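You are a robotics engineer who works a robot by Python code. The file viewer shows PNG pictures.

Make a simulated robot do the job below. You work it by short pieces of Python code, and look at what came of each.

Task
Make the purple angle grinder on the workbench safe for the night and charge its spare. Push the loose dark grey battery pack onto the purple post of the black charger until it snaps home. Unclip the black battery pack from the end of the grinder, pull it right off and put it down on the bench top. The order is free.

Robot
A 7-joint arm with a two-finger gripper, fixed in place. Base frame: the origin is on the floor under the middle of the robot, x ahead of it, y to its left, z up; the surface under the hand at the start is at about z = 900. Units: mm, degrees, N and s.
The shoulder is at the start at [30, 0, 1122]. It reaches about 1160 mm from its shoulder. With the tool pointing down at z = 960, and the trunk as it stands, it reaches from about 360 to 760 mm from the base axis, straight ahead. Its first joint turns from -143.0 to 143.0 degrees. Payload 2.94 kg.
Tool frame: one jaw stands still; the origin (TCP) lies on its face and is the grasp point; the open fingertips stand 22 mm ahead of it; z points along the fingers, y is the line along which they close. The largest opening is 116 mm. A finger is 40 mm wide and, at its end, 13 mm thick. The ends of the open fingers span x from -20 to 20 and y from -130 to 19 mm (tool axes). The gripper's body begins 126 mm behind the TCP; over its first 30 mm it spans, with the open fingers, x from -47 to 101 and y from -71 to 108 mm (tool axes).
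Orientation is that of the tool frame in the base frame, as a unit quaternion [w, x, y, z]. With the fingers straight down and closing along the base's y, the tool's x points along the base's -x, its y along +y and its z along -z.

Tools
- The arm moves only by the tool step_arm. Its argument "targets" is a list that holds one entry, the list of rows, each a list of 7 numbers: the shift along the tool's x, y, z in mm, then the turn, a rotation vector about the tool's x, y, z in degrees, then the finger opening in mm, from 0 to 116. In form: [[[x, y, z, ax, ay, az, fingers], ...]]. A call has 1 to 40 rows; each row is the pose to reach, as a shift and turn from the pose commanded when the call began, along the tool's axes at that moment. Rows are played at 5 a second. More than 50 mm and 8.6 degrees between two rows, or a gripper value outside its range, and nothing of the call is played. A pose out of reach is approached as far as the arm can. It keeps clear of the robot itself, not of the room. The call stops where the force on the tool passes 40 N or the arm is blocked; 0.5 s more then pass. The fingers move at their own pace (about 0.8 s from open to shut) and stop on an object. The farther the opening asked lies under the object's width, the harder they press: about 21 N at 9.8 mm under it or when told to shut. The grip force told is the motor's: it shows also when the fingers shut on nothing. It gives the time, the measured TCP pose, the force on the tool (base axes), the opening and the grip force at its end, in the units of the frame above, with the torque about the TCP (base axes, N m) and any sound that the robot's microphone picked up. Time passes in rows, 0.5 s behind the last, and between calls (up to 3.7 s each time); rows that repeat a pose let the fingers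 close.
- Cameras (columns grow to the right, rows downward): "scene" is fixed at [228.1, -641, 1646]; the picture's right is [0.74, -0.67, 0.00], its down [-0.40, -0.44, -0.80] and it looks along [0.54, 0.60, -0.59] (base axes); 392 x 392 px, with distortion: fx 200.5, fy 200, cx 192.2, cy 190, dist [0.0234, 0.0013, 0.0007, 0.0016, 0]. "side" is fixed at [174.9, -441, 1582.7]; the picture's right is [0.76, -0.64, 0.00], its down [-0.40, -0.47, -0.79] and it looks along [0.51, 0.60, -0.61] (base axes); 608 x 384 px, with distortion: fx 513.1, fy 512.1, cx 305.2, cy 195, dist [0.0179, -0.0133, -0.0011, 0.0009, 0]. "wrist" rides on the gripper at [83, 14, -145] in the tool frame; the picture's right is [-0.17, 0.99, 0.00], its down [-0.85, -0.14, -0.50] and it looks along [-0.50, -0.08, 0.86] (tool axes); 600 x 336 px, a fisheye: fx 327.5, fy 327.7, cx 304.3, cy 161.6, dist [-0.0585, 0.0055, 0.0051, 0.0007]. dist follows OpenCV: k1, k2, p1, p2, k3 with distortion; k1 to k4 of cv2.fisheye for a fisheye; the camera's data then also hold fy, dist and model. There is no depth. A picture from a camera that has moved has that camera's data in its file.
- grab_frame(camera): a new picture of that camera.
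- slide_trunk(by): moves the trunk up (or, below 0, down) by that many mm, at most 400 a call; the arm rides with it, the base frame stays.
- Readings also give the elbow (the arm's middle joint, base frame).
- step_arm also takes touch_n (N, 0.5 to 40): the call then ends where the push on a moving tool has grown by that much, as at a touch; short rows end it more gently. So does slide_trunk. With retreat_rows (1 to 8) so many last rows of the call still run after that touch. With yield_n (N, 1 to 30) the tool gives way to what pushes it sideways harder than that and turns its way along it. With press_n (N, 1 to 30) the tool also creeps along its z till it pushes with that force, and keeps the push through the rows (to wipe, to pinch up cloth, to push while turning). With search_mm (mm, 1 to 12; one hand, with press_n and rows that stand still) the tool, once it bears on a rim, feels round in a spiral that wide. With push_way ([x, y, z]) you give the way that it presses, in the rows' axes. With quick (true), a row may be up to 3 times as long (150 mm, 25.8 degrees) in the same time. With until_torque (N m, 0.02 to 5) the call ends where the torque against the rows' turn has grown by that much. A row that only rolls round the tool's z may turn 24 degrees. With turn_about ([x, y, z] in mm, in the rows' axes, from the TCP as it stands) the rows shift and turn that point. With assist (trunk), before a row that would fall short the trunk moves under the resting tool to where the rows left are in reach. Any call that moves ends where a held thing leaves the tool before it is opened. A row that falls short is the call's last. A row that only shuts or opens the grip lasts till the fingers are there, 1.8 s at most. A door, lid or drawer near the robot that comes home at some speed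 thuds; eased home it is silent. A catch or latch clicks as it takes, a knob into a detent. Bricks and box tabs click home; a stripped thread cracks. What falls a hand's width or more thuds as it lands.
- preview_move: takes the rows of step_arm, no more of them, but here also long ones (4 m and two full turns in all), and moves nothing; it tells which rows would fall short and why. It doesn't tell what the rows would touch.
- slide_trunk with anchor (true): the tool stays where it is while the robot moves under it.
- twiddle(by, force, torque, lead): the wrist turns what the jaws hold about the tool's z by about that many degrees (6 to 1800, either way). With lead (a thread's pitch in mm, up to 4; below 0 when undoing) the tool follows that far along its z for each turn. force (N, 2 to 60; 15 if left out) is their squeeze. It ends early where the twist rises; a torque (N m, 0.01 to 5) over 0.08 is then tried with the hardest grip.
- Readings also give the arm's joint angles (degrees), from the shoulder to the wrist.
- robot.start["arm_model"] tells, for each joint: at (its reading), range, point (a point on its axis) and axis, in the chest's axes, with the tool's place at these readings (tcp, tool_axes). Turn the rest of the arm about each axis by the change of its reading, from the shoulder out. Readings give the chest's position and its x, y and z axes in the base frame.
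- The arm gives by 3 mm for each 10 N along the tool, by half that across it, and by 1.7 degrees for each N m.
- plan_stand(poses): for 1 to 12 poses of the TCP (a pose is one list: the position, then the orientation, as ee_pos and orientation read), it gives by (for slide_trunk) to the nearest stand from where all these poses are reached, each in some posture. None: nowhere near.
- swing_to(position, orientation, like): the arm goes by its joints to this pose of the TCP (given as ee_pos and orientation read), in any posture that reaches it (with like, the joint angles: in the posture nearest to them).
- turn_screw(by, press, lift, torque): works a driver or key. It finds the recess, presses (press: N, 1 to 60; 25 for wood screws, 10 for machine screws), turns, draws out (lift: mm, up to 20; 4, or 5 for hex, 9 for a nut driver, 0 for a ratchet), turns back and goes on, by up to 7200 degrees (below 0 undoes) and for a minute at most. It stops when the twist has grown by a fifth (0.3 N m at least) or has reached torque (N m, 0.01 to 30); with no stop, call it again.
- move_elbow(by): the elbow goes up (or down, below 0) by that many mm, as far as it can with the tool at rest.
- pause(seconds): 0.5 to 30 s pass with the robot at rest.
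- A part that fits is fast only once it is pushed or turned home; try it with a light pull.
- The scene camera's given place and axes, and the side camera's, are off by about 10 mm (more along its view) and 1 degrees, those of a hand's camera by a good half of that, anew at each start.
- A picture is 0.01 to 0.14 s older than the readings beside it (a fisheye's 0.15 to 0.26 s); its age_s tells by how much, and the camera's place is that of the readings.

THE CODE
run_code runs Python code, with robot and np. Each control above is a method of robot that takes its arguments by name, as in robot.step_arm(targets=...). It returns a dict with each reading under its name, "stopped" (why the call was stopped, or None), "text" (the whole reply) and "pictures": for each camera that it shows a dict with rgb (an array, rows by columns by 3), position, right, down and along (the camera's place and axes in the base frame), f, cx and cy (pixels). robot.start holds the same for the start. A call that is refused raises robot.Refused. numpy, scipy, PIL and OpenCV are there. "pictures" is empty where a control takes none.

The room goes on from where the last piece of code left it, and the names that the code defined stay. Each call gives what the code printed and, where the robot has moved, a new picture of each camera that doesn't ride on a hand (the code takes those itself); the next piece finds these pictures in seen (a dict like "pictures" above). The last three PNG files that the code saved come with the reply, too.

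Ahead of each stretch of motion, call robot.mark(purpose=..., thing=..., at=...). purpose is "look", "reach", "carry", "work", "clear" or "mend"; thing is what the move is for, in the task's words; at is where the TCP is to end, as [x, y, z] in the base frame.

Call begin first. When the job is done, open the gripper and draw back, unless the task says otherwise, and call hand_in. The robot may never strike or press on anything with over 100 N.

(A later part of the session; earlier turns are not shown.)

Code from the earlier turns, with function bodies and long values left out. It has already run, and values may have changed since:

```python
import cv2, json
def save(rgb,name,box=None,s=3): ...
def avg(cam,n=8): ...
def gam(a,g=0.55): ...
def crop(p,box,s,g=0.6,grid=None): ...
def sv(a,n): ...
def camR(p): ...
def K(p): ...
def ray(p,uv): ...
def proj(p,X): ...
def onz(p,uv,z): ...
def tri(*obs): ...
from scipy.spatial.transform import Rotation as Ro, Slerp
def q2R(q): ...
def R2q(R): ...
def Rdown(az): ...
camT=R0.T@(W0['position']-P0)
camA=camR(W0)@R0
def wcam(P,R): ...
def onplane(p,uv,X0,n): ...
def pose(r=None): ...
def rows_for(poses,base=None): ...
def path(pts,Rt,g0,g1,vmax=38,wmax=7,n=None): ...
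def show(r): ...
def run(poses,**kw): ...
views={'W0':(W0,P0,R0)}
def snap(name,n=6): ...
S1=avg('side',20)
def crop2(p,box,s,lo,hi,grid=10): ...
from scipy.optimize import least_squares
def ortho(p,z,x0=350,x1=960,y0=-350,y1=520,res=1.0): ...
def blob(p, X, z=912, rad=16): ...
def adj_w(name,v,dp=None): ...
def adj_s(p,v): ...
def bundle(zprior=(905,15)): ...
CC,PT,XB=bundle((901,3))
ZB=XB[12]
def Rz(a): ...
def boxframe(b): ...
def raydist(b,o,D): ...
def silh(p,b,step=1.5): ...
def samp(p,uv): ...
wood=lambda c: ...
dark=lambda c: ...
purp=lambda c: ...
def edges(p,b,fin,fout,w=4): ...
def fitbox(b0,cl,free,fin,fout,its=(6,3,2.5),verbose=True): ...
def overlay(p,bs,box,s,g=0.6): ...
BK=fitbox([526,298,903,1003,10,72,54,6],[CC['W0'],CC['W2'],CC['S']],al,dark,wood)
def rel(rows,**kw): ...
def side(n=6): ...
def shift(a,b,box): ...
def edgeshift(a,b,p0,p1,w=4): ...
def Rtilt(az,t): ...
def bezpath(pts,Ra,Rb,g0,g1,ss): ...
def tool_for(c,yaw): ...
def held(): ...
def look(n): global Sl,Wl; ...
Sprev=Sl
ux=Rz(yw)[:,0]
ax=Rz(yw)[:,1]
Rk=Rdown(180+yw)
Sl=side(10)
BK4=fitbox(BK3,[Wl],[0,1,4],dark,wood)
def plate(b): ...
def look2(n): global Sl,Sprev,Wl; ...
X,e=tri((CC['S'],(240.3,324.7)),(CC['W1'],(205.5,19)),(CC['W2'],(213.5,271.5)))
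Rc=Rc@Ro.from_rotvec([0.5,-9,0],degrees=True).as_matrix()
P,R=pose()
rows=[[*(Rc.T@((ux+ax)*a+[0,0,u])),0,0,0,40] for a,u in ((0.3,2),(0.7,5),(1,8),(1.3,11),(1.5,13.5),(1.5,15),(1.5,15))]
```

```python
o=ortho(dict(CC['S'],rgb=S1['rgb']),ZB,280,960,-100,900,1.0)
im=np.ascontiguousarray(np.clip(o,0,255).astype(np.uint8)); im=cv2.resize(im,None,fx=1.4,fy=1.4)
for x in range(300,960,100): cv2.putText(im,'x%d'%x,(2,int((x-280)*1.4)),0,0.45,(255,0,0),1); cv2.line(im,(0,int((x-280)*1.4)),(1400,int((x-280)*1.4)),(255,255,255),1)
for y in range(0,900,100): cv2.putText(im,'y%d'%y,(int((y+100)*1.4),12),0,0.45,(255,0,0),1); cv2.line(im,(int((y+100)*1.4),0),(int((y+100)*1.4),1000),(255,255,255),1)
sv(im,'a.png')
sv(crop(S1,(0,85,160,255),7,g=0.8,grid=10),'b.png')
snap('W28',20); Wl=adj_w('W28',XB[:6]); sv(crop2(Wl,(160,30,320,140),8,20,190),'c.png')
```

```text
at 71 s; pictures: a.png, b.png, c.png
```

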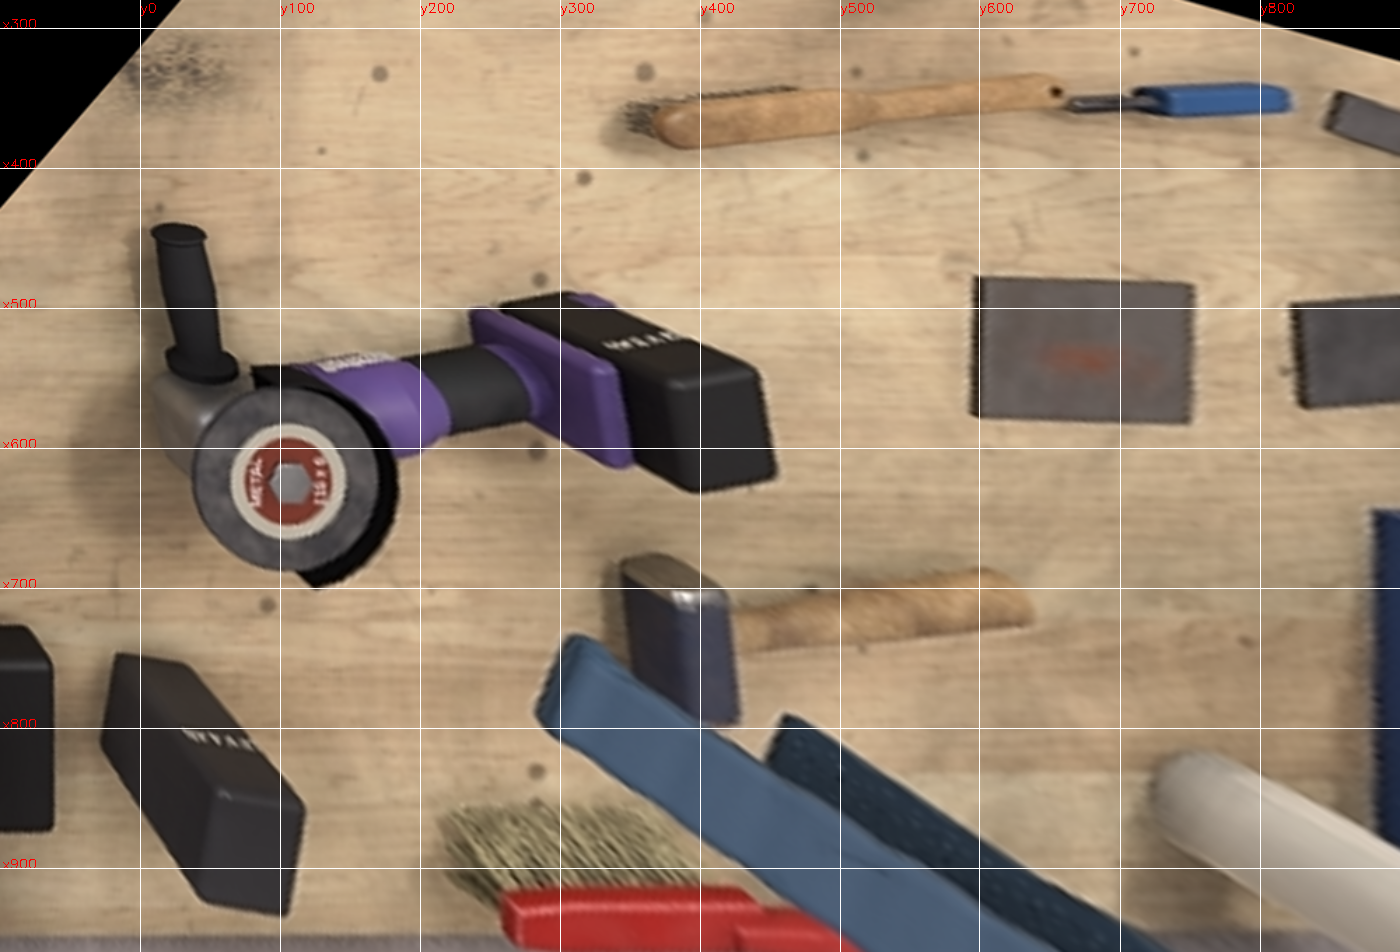

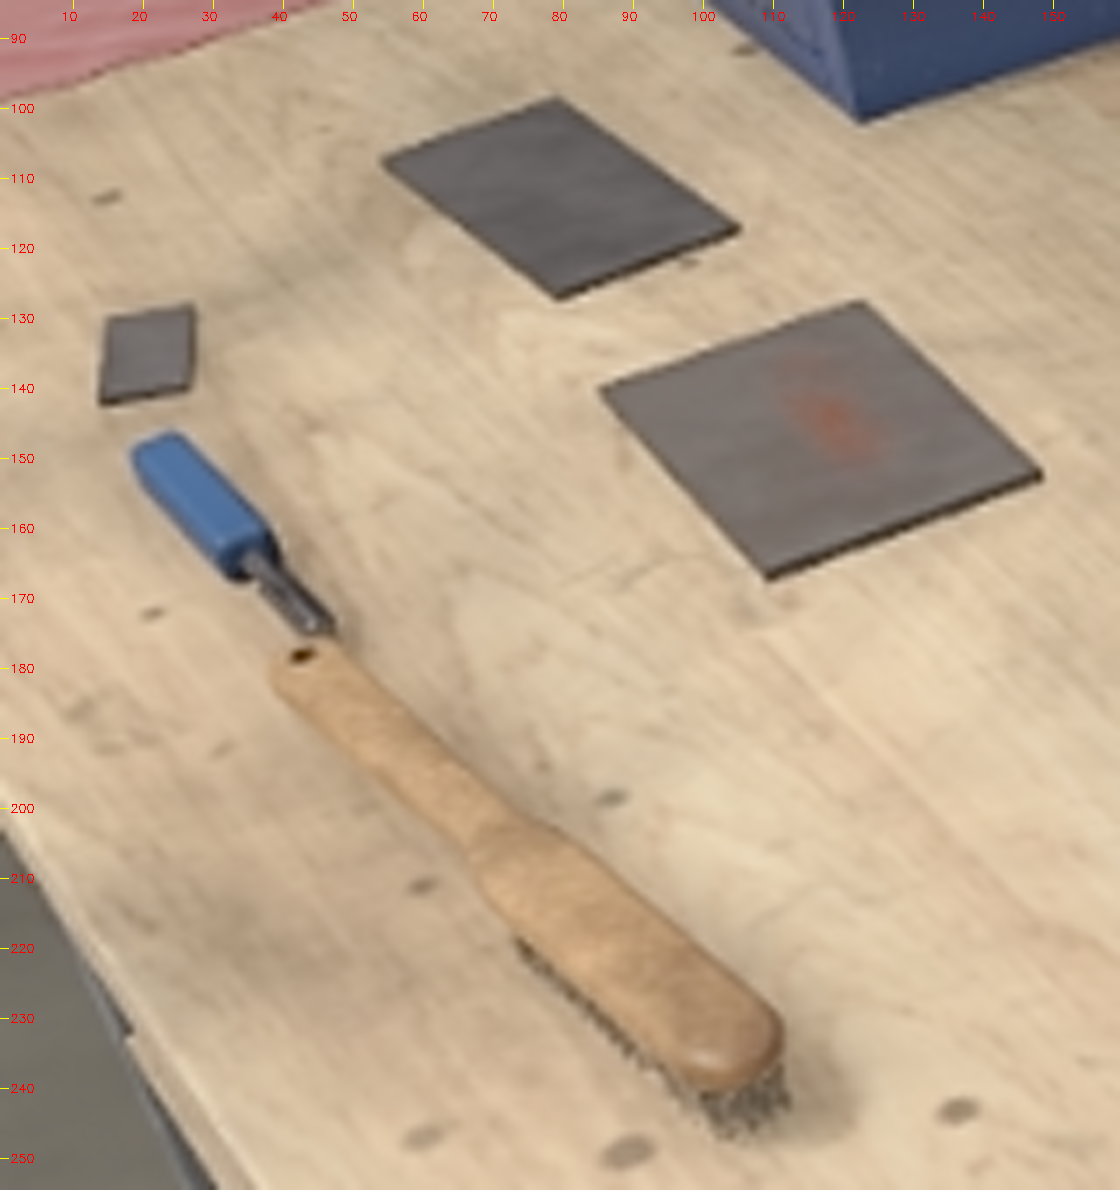

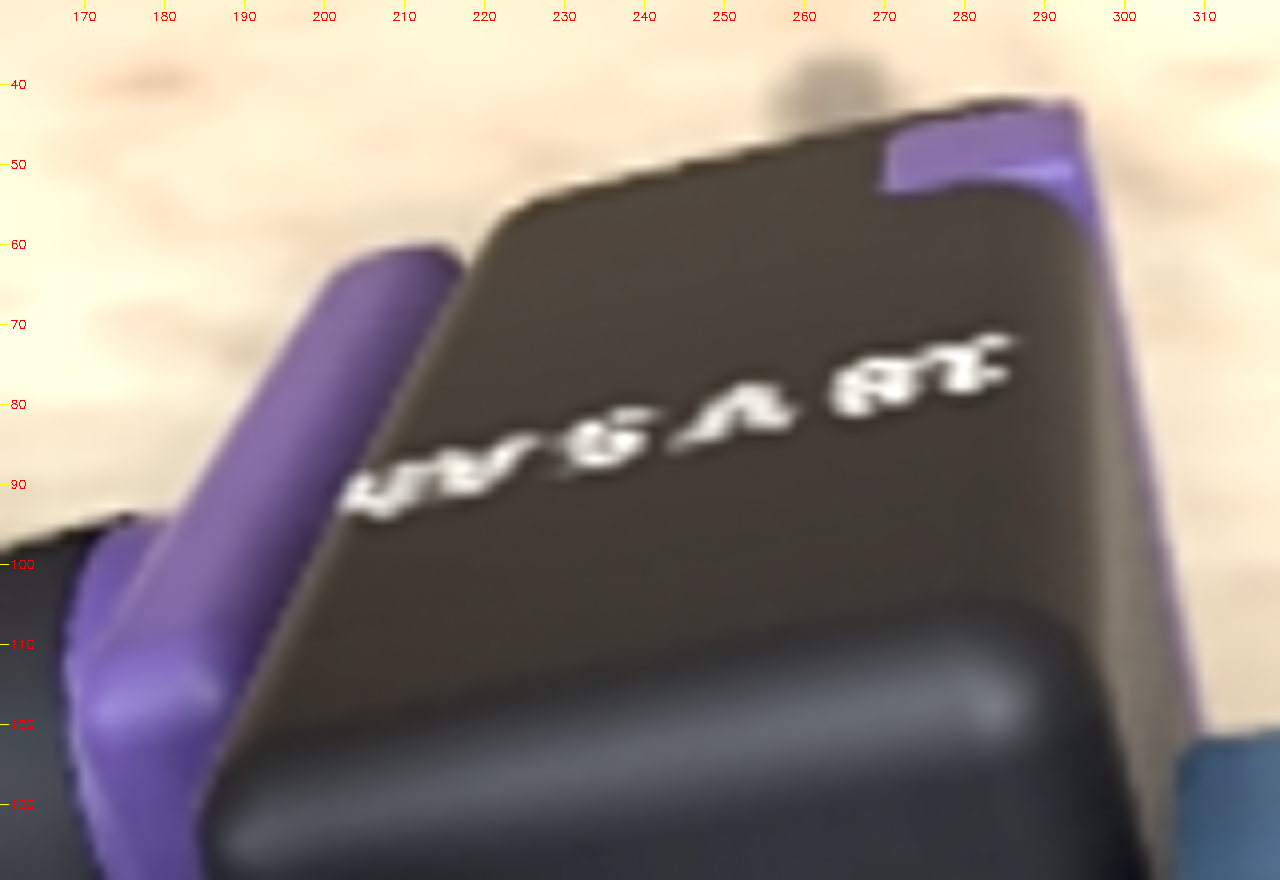

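```python
def Rt_(p,r_): return Rk@Ro.from_rotvec([p,r_,0],degrees=True).as_matrix()
def rows_w(seq):
    return [[*(Rc.T@np.array(d,float)),*Ro.from_matrix(Rc.T@Rn).as_rotvec(degrees=True),g] for d,Rn,g in seq]
Z=np.array([0,0,1.])
P,R=pose()
robot.mark(purpose='work',thing='black battery pack: hold the grinder down and unclip it',at=(P+ax*7-Z*13).round(1).tolist())
seq=[(ax*a+Z*z,Rt_(p,r_),g) for a,z,p,r_,g in ((0,-4,-1.5,-8.5,40),(0,-8,-1,-8,40),(0.5,-9,-1,-7,62),(2,-9,-1,-4.5,62),(3.5,-9,-1,-2,62),(4.5,-11,-1,0,62),(4.5,-15,-1.8,0,62),(4.5,-19,-2.4,0,62),(4.5,-22,-2.4,0,62),(5,-23,-1,0,62),(6,-23,0.6,0,62),(7,-23,2,0,62),(7.5,-23,2.8,0,62),(7.5,-23,2.8,0,62))]
rel(rows_w(seq),turn_about=[18,-66,14]); Rc=seq[-1][1]
look2('W29'); print('disc',shift(Sprev,Sl,(255,220,330,280)),'plate',shift(Sprev,Sl,(196,212,233,248)))
sv(crop(Sl,(150,150,240,250),9,g=0.6,grid=10),'b.png')
```

```text
{'stopped': None, 'time': 74.2, 'ee_pos': [514.2, 324.1, 995.9], 'orientation': [0.007, -0.093, 0.995, -0.046], 'ft_force': [-3.7, -3.2, 26.0], 'moment': [-1.59, -0.04, -0.28], 'finger_gap': 63.6, 'finger_force': 4.2}
disc [-1.03 -0.33] plate [-0.43  1.22]
at 74 s; pictures: scene, side, a.png, b.png
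```

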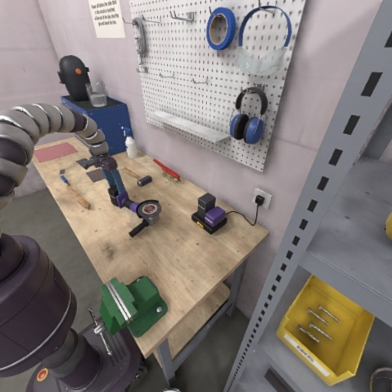

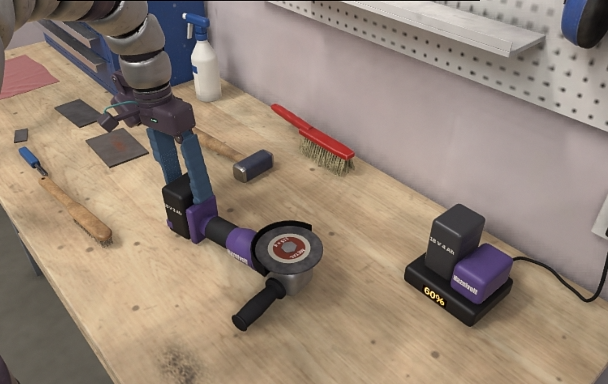

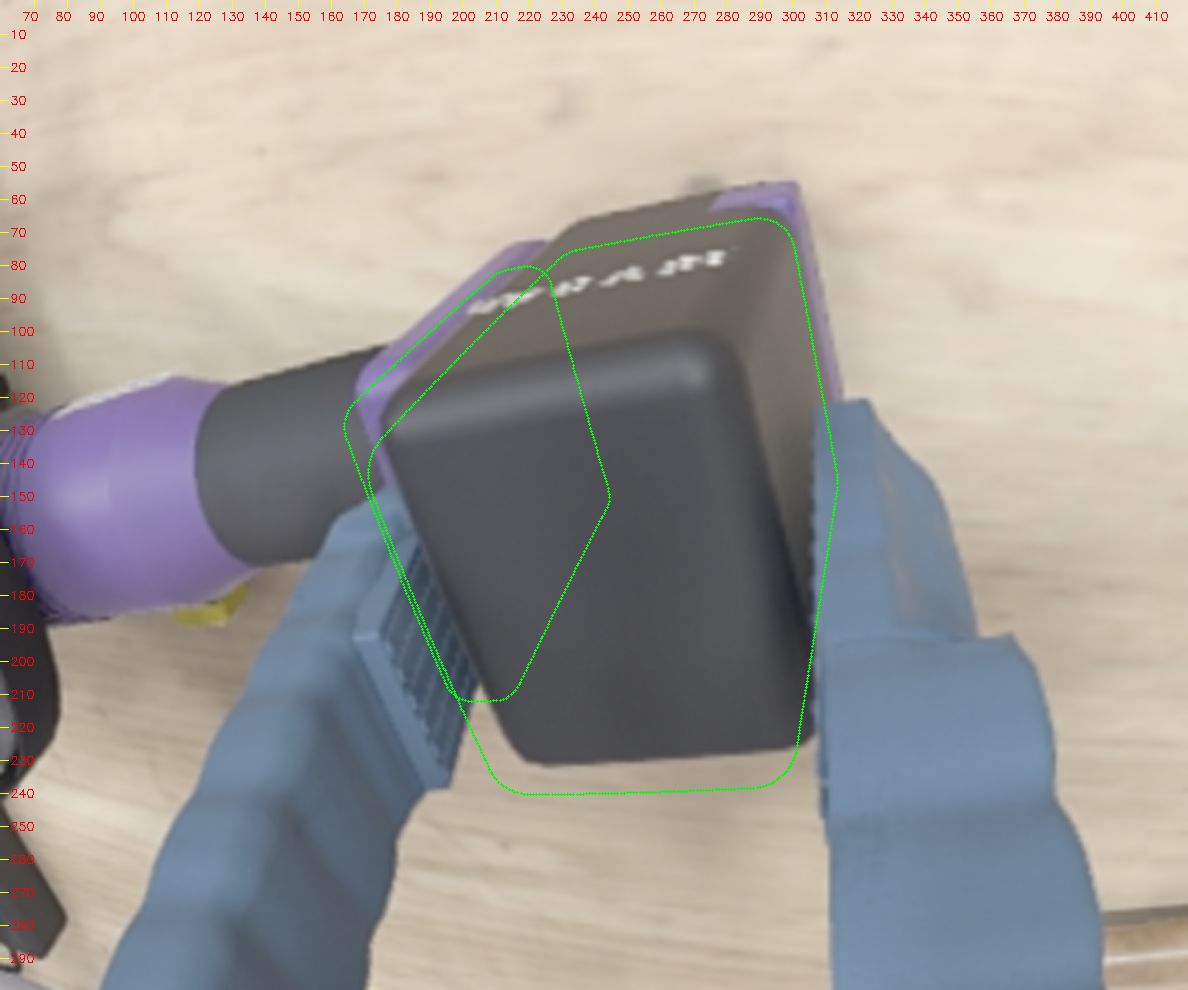

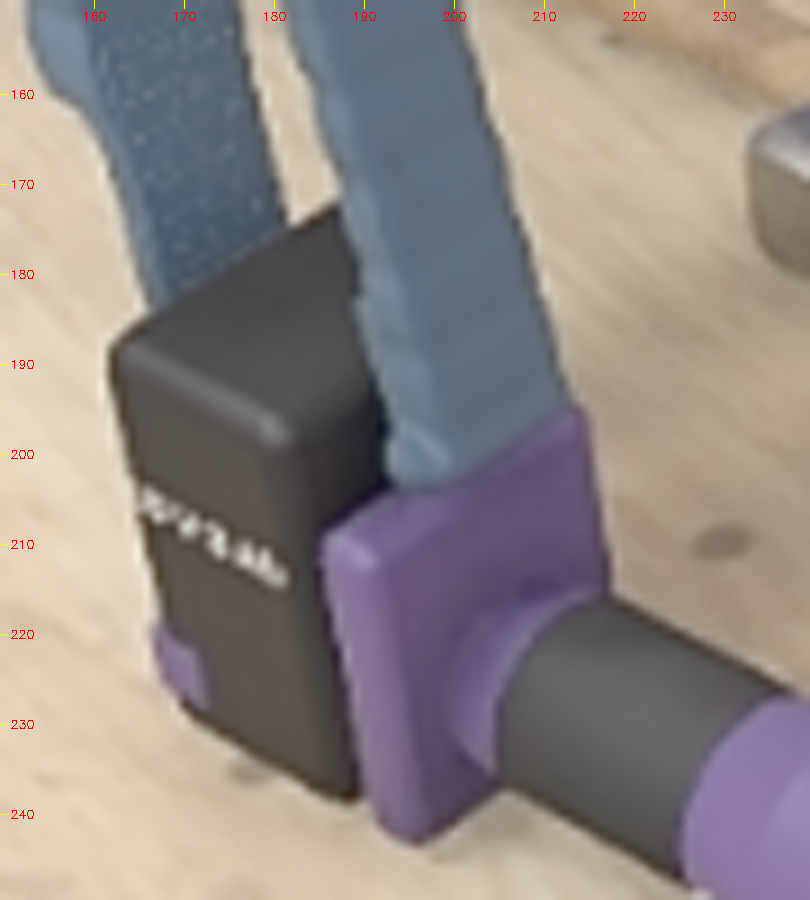

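```python
P,R=pose()
robot.mark(purpose='work',thing='black battery pack: hold the grinder down and unclip it',at=(P-ax*7+Z*13).round(1).tolist())
seq=[(ax*a+Z*z,Rt_(p,r_),g) for a,z,p,r_,g in ((-2,0,2.8,0,40),(-3.5,0,2.8,0,40),(-3.5,0,2.8,0,40),(-4,10,2,0,40),(-4.5,19,0,0,40),(-5,19,-2.5,0,40),(-5.5,18,-5,0,40),(-5.5,17.5,-6.5,0,40))]
rel(rows_w(seq),turn_about=[0,-66,14]); Rc=seq[-1][1]
look2('W30'); print('disc',shift(Sprev,Sl,(255,220,330,280)),'plate',shift(Sprev,Sl,(196,212,233,248)))
sv(crop(Sl,(150,150,240,250),9,g=0.6,grid=10),'b.png')
```

```text
{'stopped': None, 'time': 76.1, 'ee_pos': [513.0, 319.2, 1011.9], 'orientation': [-0.004, -0.105, 0.994, 0.039], 'ft_force': [0.9, 2.3, -6.0], 'moment': [-1.14, -0.07, 0.36], 'finger_gap': 58.8, 'finger_force': 20.3}
disc [ 0.04 -0.15] plate [-0.69 -1.29]
at 76 s; pictures: scene, side, a.png, b.png
```

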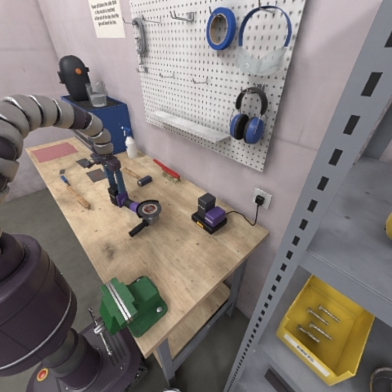

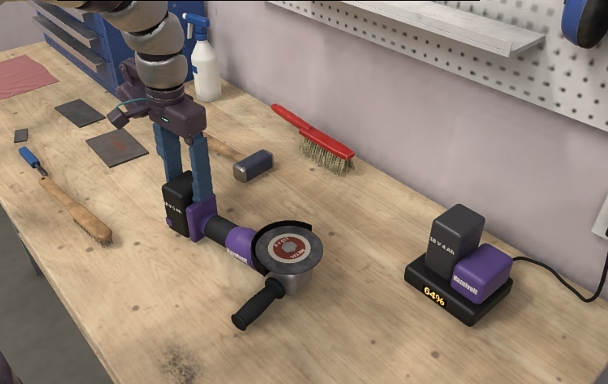

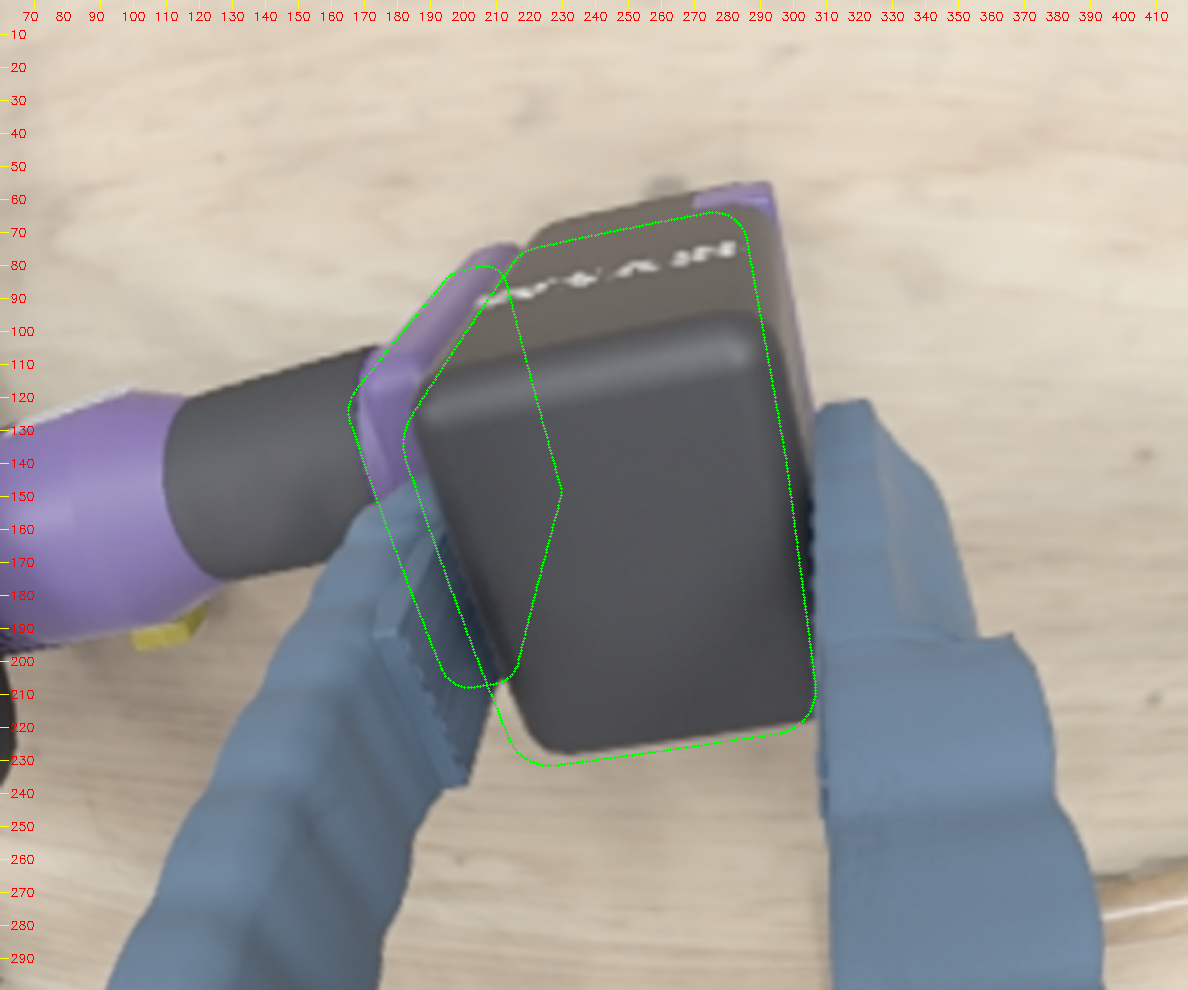

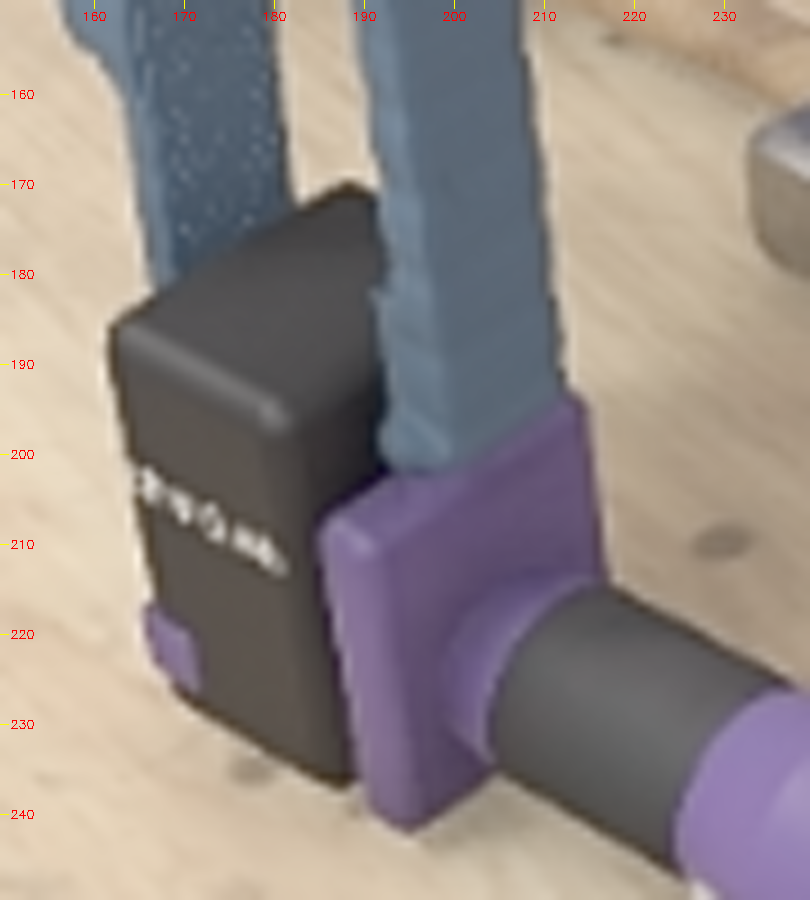

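```python
snap('W30',12)
dk2=lambda c:(c.max(-1)<95)&(np.abs(c[...,2]-c[...,1])<12)
def relpose(n,b0,dims=None):
    p=adj_w(n,XB[:6]); A=camR(views[n][0]); R=A.T@camA; U,_,Vt=np.linalg.svd(R); R=U@Vt; P=views[n][0]['position']-R@camT
    b0=np.array(b0,float)
    b=fitbox(b0,[p],[0,1],dk2,wood,its=(12,6),verbose=False); h=b[3]-b[2]
    for w in (5,3):
        e=edges(p,b,dk2,lambda c:wood(c)|purp(c),w); D=np.array([ray(p,u)[1] for u in e])
        def mk(v): return np.array([v[0],v[1],v[2],v[2]+h,v[3],b[5],b[6],b[7],v[4],v[5]])
        def res(v):
            d,t=raydist(mk(v),p['position'],D); return d/t*p['f']
        s=least_squares(res,[b[0],b[1],b[2],b[4],b[8],b[9]],loss='soft_l1',f_scale=.3,jac='3-point'); b=mk(s.x)
    c,Rb,hh,r_=boxframe(b)
    tip=[Rb.T@(P+R@np.array(v)-c) for v in ((18,-67,8.4),(-18,-67,8.4),(0,0,0))]
    print(n,'rms',np.sqrt(np.mean(s.fun**2)).round(2),len(e),'tip corners',tip[0],tip[1],'tcp',tip[2],'rel',Ro.from_matrix((Rb@Rdown(180)).T@R).as_rotvec(degrees=True),'z0',b[2].round(1))
    return b
BB={}
for n,dx,dy,dz in (('W24',0,0,0),('W25',-2,0,0),('W26',-4,0,0),('W27',-5,0,0),('W28',-5,1,4),('W29',-7,2,0),('W30',-7,3,4)):
    BB[n]=relpose(n,np.r_[BK4+np.r_[dx,dy,dz,dz,0.5,-0.5,-0.6,0],0,0])
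```

```text
W24 rms 0.19 175 tip corners [-15.02 -36.67  36.32] [ 20.98 -36.47  36.08] tcp [ 2.66 30.47 44.29] rel [ 0.26  0.38 -0.32] z0 905.9
W25 rms 0.23 147 tip corners [-14.76 -39.05  35.62] [ 21.24 -39.21  36.02] tcp [ 3.41 27.27 48.07] rel [-3.3  -0.64  0.24] z0 906.7
W26 rms 0.33 181 tip corners [-12.51 -38.04  35.91] [ 23.49 -38.37  35.97] tcp [ 6.1  28.68 45.2 ] rel [-0.73 -0.11  0.53] z0 905.3
W27 rms 0.32 180 tip corners [-13.3  -39.61  35.52] [ 22.5  -39.84  39.33] tcp [ 4.15 27.3  45.59] rel [ 0.18 -6.08  0.37] z0 905.0
code48:12: RuntimeWarning: divide by zero encountered in divide
  d,t=raydist(mk(v),p['position'],D); return d/t*p['f']
W28 rms 0.4 180 tip corners [-12.82 -39.73  35.04] [ 22.81 -40.23  40.16] tcp [ 4.59 26.89 46.96] rel [-0.84 -8.18  0.74] z0 911.9
W29 rms 0.29 169 tip corners [-12.14 -36.32  35.7 ] [ 23.84 -37.39  35.64] tcp [ 7.86 30.58 38.46] rel [4.77 0.16 1.7 ] z0 905.6
W30 rms 0.84 160 tip corners [ -8.55 -41.08  32.41] [ 27.43 -40.62  31.51] tcp [ 8.92 25.39 45.06] rel [-4.04  1.46 -0.68] z0 913.9
at 76 s; pictures: none, as the robot has not moved
```

```python
Sx=dict(CC['S'],rgb=S1['rgb'])
st=lambda c:(c.max(-1)<125)&(c[...,0]-c[...,2]<25)
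SP=fitbox([529,674,ZB,ZB+5,-2,100,150,0.3],[Sx],[0,1,4,5,6],st,lambda c:(c[...,0]-c[...,2]>30))
# dark edge width across the near face
c,Rb,h,_=boxframe(SP)
zs=np.arange(-10,16,0.5); us=np.arange(-40,40,1.)
pr=np.array([samp(Sx,proj(Sx,np.array([c+Rb@np.array([u,-h[1],-h[2]+z]) for u in us]))).mean(0) for z in zs])
print(np.c_[zs,pr][::2].round(0).tolist())
for yaw in (0,11):
  for t in (0,8,15):
    for X in ([495,625,1010],[510,630,1010]):
        ps=[[*map(float,X),*R2q(Rtilt(180+yaw,t))],[*map(float,np.array(X)+[0,0,90]),*R2q(Rtilt(180+yaw,t))]]
        print(yaw,t,X,robot.plan_stand(poses=ps[:1])['text'],robot.plan_stand(poses=ps)['text'])
Wl=adj_w('W30',XB[:6]); sv(overlay(Wl,[SP],(0,0,600,336),2.5,g=0.8),'a.png')
```

```text
[528.53 667.82 901.66 906.66  -1.63 100.   152.64   0.3 ] rms 0.11 [92]
[[-10.0, 207.0, 180.0, 146.0], [-9.0, 205.0, 179.0, 145.0], [-8.0, 204.0, 178.0, 144.0], [-7.0, 203.0, 177.0, 143.0], [-6.0, 202.0, 176.0, 143.0], [-5.0, 201.0, 176.0, 143.0], [-4.0, 201.0, 176.0, 144.0], [-3.0, 201.0, 177.0, 146.0], [-2.0, 200.0, 177.0, 148.0], [-1.0, 192.0, 171.0, 144.0], [0.0, 172.0, 153.0, 128.0], [1.0, 140.0, 123.0, 101.0], [2.0, 104.0, 88.0, 70.0], [3.0, 75.0, 61.0, 46.0], [4.0, 61.0, 49.0, 37.0], [5.0, 63.0, 52.0, 42.0], [6.0, 75.0, 65.0, 57.0], [7.0, 89.0, 79.0, 72.0], [8.0, 99.0, 90.0, 84.0], [9.0, 104.0, 96.0, 90.0], [10.0, 105.0, 97.0, 91.0], [11.0, 104.0, 95.0, 91.0], [12.0, 103.0, 94.0, 89.0], [13.0, 102.0, 93.0, 88.0], [14.0, 101.0, 92.0, 87.0], [15.0, 101.0, 91.0, 86.0]]
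0 0 [495, 625, 1010] by: None by: None
0 0 [510, 630, 1010] by: None by: None
0 8 [495, 625, 1010] by: None by: None
0 8 [510, 630, 1010] by: None by: None
0 15 [495, 625, 1010] by: 100.0 by: 100.0
0 15 [510, 630, 1010] by: None by: None
11 0 [495, 625, 1010] by: None by: None
11 0 [510, 630, 1010] by: None by: None
11 8 [495, 625, 1010] by: None by: None
11 8 [510, 630, 1010] by: None by: None
11 15 [495, 625, 1010] by: 100.0 by: 100.0
11 15 [510, 630, 1010] by: None by: None
at 76 s; pictures: scene, side, a.png
```

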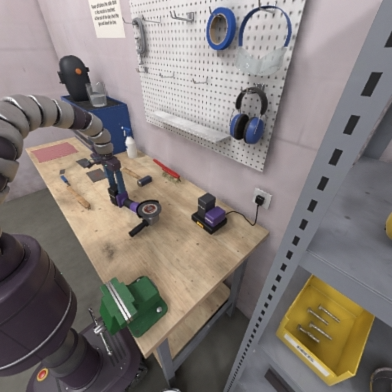

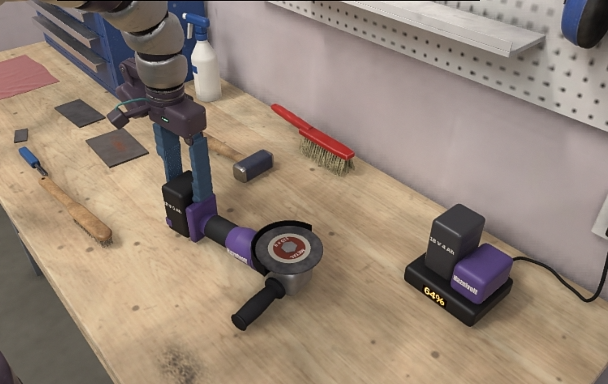

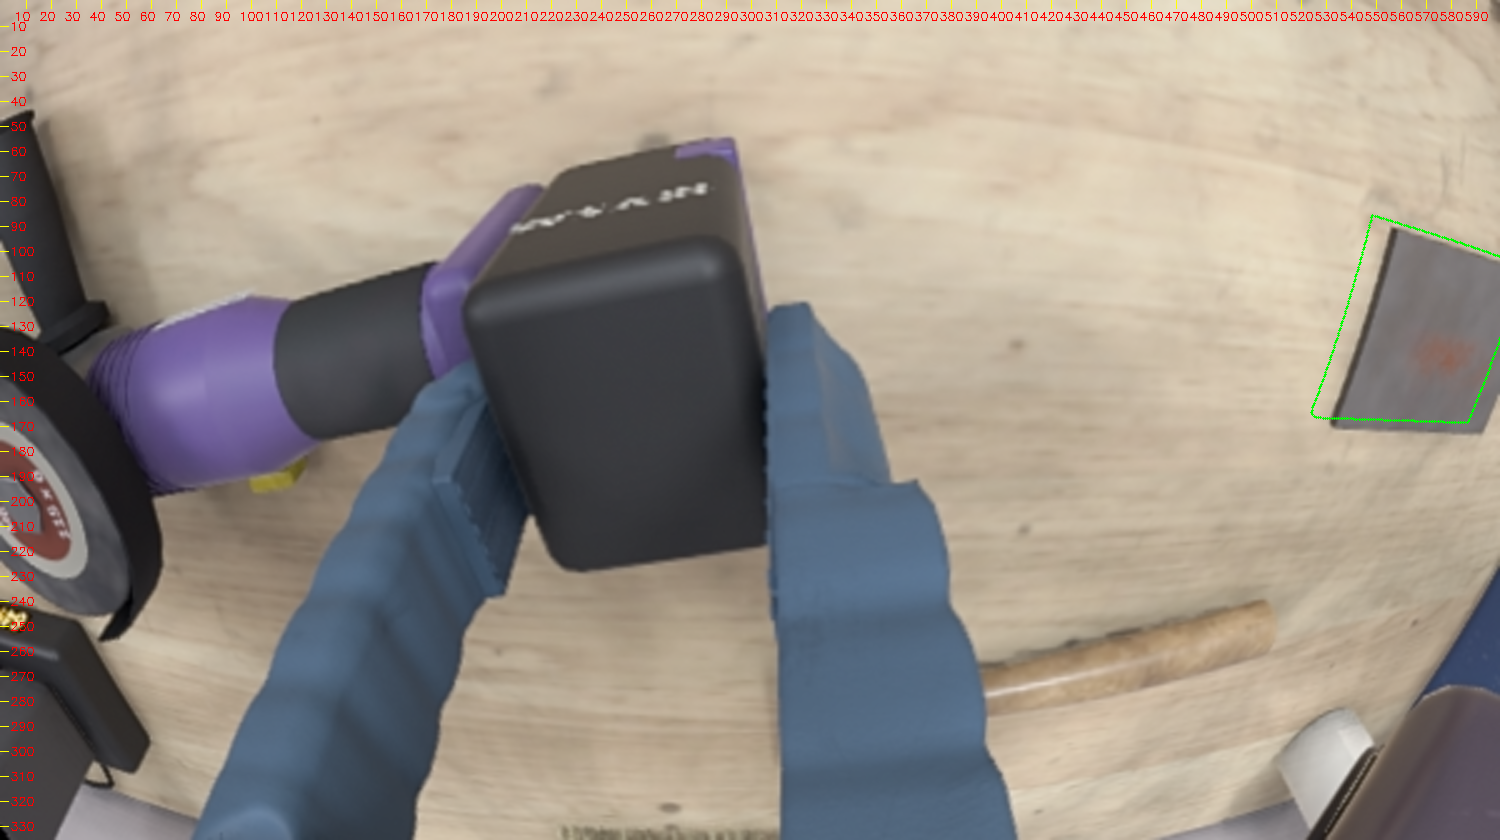

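```python
for u in [(556,90.5),(532,170)]: print(onz(Wl,u,ZB))
print(onz(Wl,(406.3,137.5),ZB),PT['b'])
def Ry_(yaw,p,r_): return Rdown(180+yaw)@Ro.from_euler('XY',[p,r_],degrees=True).as_matrix()
P,R=pose()
for t in (20,24,28):
  for X in ([515,632,1010],[520,645,1010]):
    X=np.array(X,float)
    print(t,X,robot.preview_move(targets=[rows_for([(P,Ry_(12,0,-t),40),(X,Ry_(6,0,-t),40),(X-[0,0,20],Ry_(6,-3,-t),40),(X+[0,0,100],Ry_(6,0,-t),40)],base=(P,Rc))])['text'][:230])
```

```text
[479.81 609.7  901.66]
[584.   609.99 901.66]
[547.56 420.95 901.66] [602.08 283.09 901.66]
20 [ 515.  632. 1010.] would fall short: row 4 (row 4: the arm can't take that pose from this posture; short by 30.0 mm and 1.0 degrees; the last pose is in reach with the trunk moved by 50.0 mm; with assist the robot looks for a place from which the ro
20 [ 520.  645. 1010.] would fall short: row 2, 4 (row 2: the arm can't take that pose from this posture; short by 10.0 mm and 0.0 degrees; no clear posture reaches the last pose from here; it does with the tool turned by [14.0, 1.0, 5.0] degrees about 
24 [ 515.  632. 1010.] every row is in reach
24 [ 520.  645. 1010.] would fall short: row 4 (row 4: the arm can't take that pose from this posture; short by 31.0 mm and 1.0 degrees; the last pose is in reach with the trunk moved by 50.0 mm; with assist the robot looks for a place from which the ro
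28 [ 515.  632. 1010.] every row is in reach
28 [ 520.  645. 1010.] every row is in reach
at 76 s; pictures: scene, side
```

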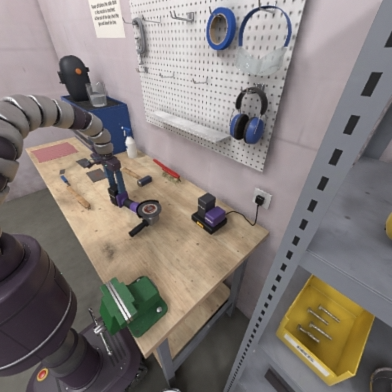

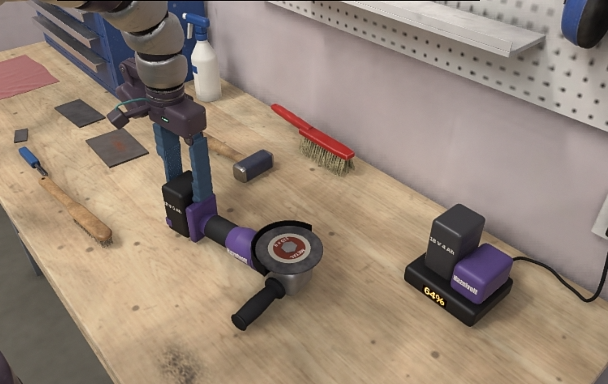

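```python
yw=12; ux=Rz(yw)[:,0]; ax=Rz(yw)[:,1]
P,R=pose()
robot.mark(purpose='work',thing='black battery pack: hold the grinder down and unclip it',at=(P+ax*30-Z*10).round(1).tolist())
seq=[(ux*u+ax*a+Z*z,Ry_(11.8,p,r_),g) for u,a,z,p,r_,g in ((0,0,-2,-4.5,0,40),(0,0,-4,-2.5,0,40),(0,1,-4,-1,-1,62),(1,2.5,-3,-.5,-5,62),(2.5,3.5,-3,-.5,-11,62),(4,3.5,-3,-.5,-17,62),(5,3.5,-3.5,-.5,-22,62),(5.5,3.5,-6,-1,-24,62),(5.5,3.5,-11,-1.8,-24,62),(5.5,3.5,-16,-2.6,-24,62),(5.5,3.5,-19.5,-3,-24,62))]
rel(rows_w(seq),turn_about=[18,-66,14]); Rc=seq[-1][1]
def look3(n,box=(140,130,340,340),s=5):
    global Wl,Sl,Sprev
    Sprev=Sl; snap(n,6); Wl=adj_w(n,XB[:6]); Sl=side(8)
    sv(crop(Wl,(0,0,600,336),2.4,g=0.65,grid=50),'a.png'); sv(crop(Sl,box,s,g=0.65,grid=20),'b.png')
look3('W31',(130,120,260,260),7)
```

```text
{'stopped': 'stopped in row 11: the force on the tool passed its limit at 43 N (the readings are from after the stop); the commanded pose is now the measured one', 'time': 79.0, 'ee_pos': [512.4, 319.5, 1006.2], 'orientation': [0.214, -0.106, 0.971, 0.014], 'ft_force': [-1.0, -4.2, 1.8], 'moment': [-0.19, -0.03, -0.09], 'finger_gap': 63.0, 'finger_force': 3.2}
   >> stops so far: 1, the hardest at 43 N
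   >> stopped in row 11: the force on the tool passed its limit at 43 N (the readings are from after the stop); the commanded pose is now the measured one
at 79 s; hardest force stop 43 N; pictures: scene, side, a.png, b.png
```

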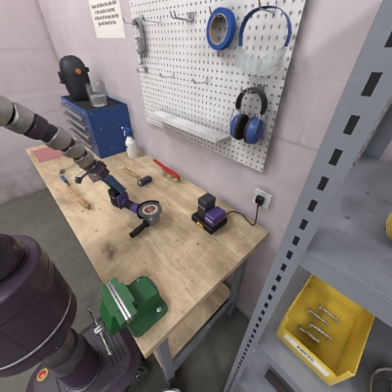

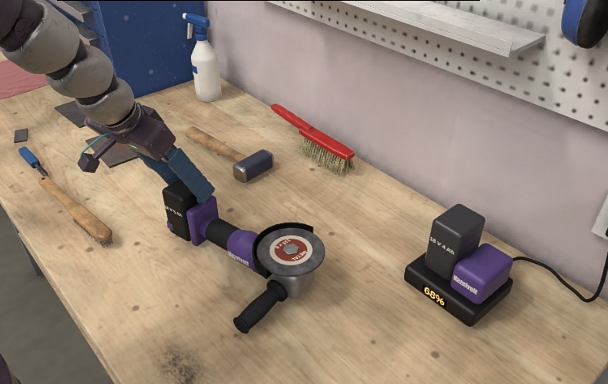

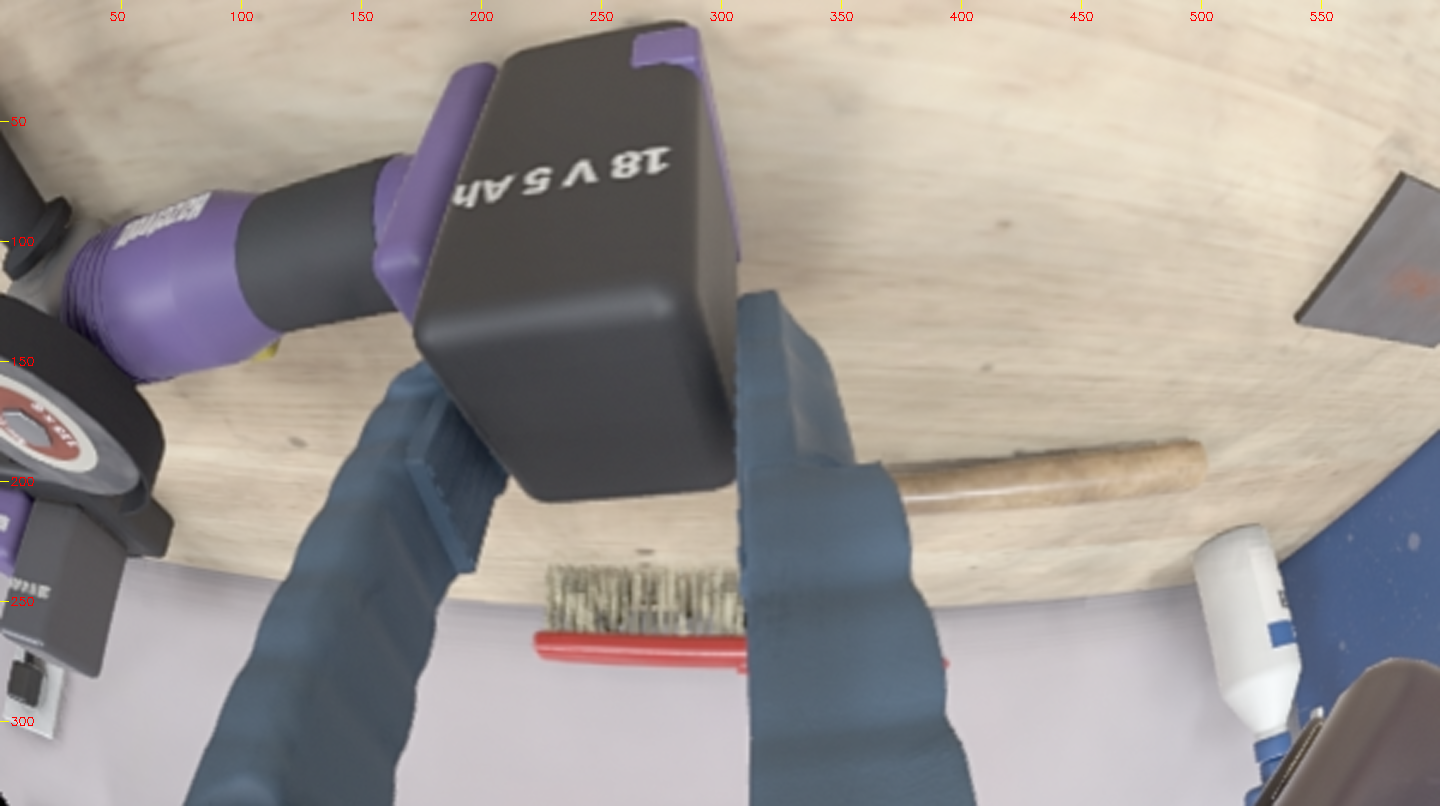

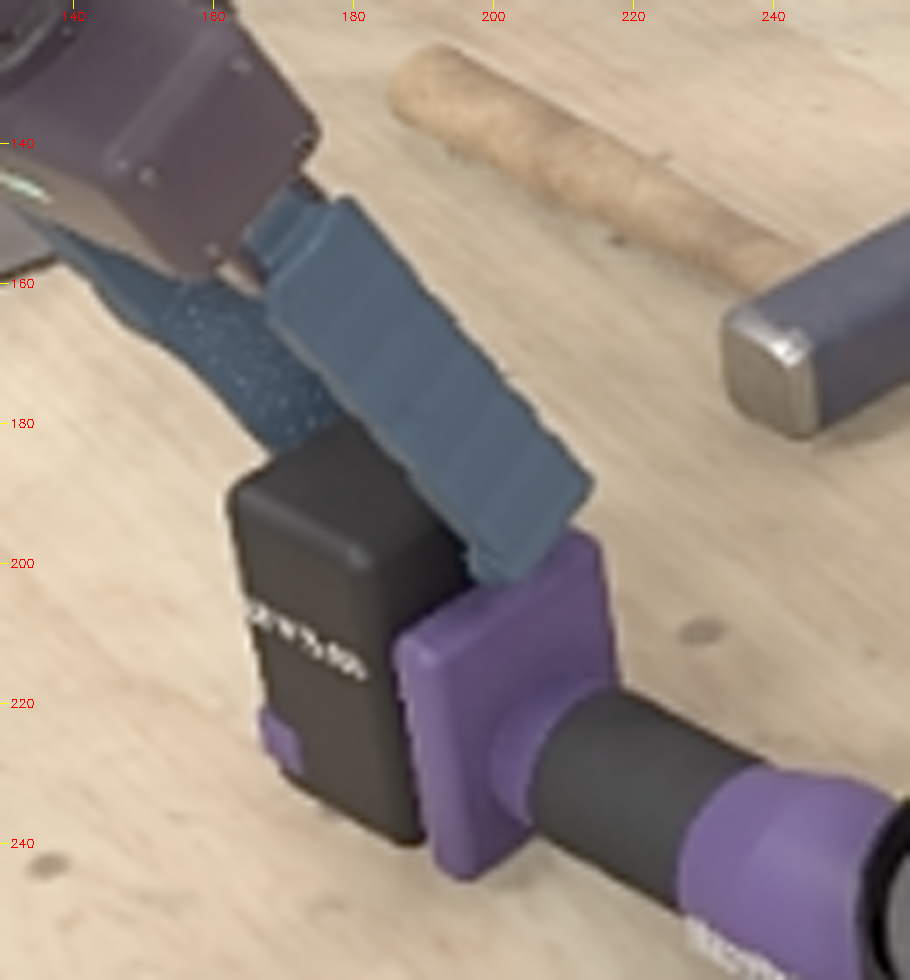

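```python
P,R=pose(); Rc=R.copy()
print(Ro.from_matrix(Rdown(192).T@R).as_euler('XYZ',degrees=True))
seq=[(ax*a+Z*z,Ry_(12,p,-24.5),g) for a,z,p,g in ((0,-1,-2,62),(0,-2,-2,62),(0,-3,-2,62),(0,-3,-2,62),(1,-3,-1,59),(3,-3,0,59),(7,-3,1,59),(13,-3,2,59),(20,-3,3,59),(27,-3,3.5,59),(31,-3,3.5,59))]
rel(rows_w(seq),turn_about=[18,-66,14],press_n=28,push_way=(Rc.T@-Z).tolist()); Rc=seq[-1][1]
look3('W32',(115,105,255,255),7)
```

```text
[  0.93 -24.75  -0.26]
{'stopped': 'stopped in row 4: the force on the tool passed its limit at 41 N (the readings are from after the stop); the commanded pose is now the measured one', 'time': 80.2, 'ee_pos': [513.2, 315.3, 1004.4], 'orientation': [0.219, -0.118, 0.969, 0.007], 'ft_force': [-1.0, -0.4, 2.4], 'moment': [-0.02, 0.0, 0.0], 'finger_gap': 63.3, 'finger_force': 0.2}
   >> stops so far: 2, the hardest at 43 N
   >> stopped in row 4: the force on the tool passed its limit at 41 N (the readings are from after the stop); the commanded pose is now the measured one
at 80 s; hardest force stop 41 N; pictures: scene, side, a.png, b.png
```

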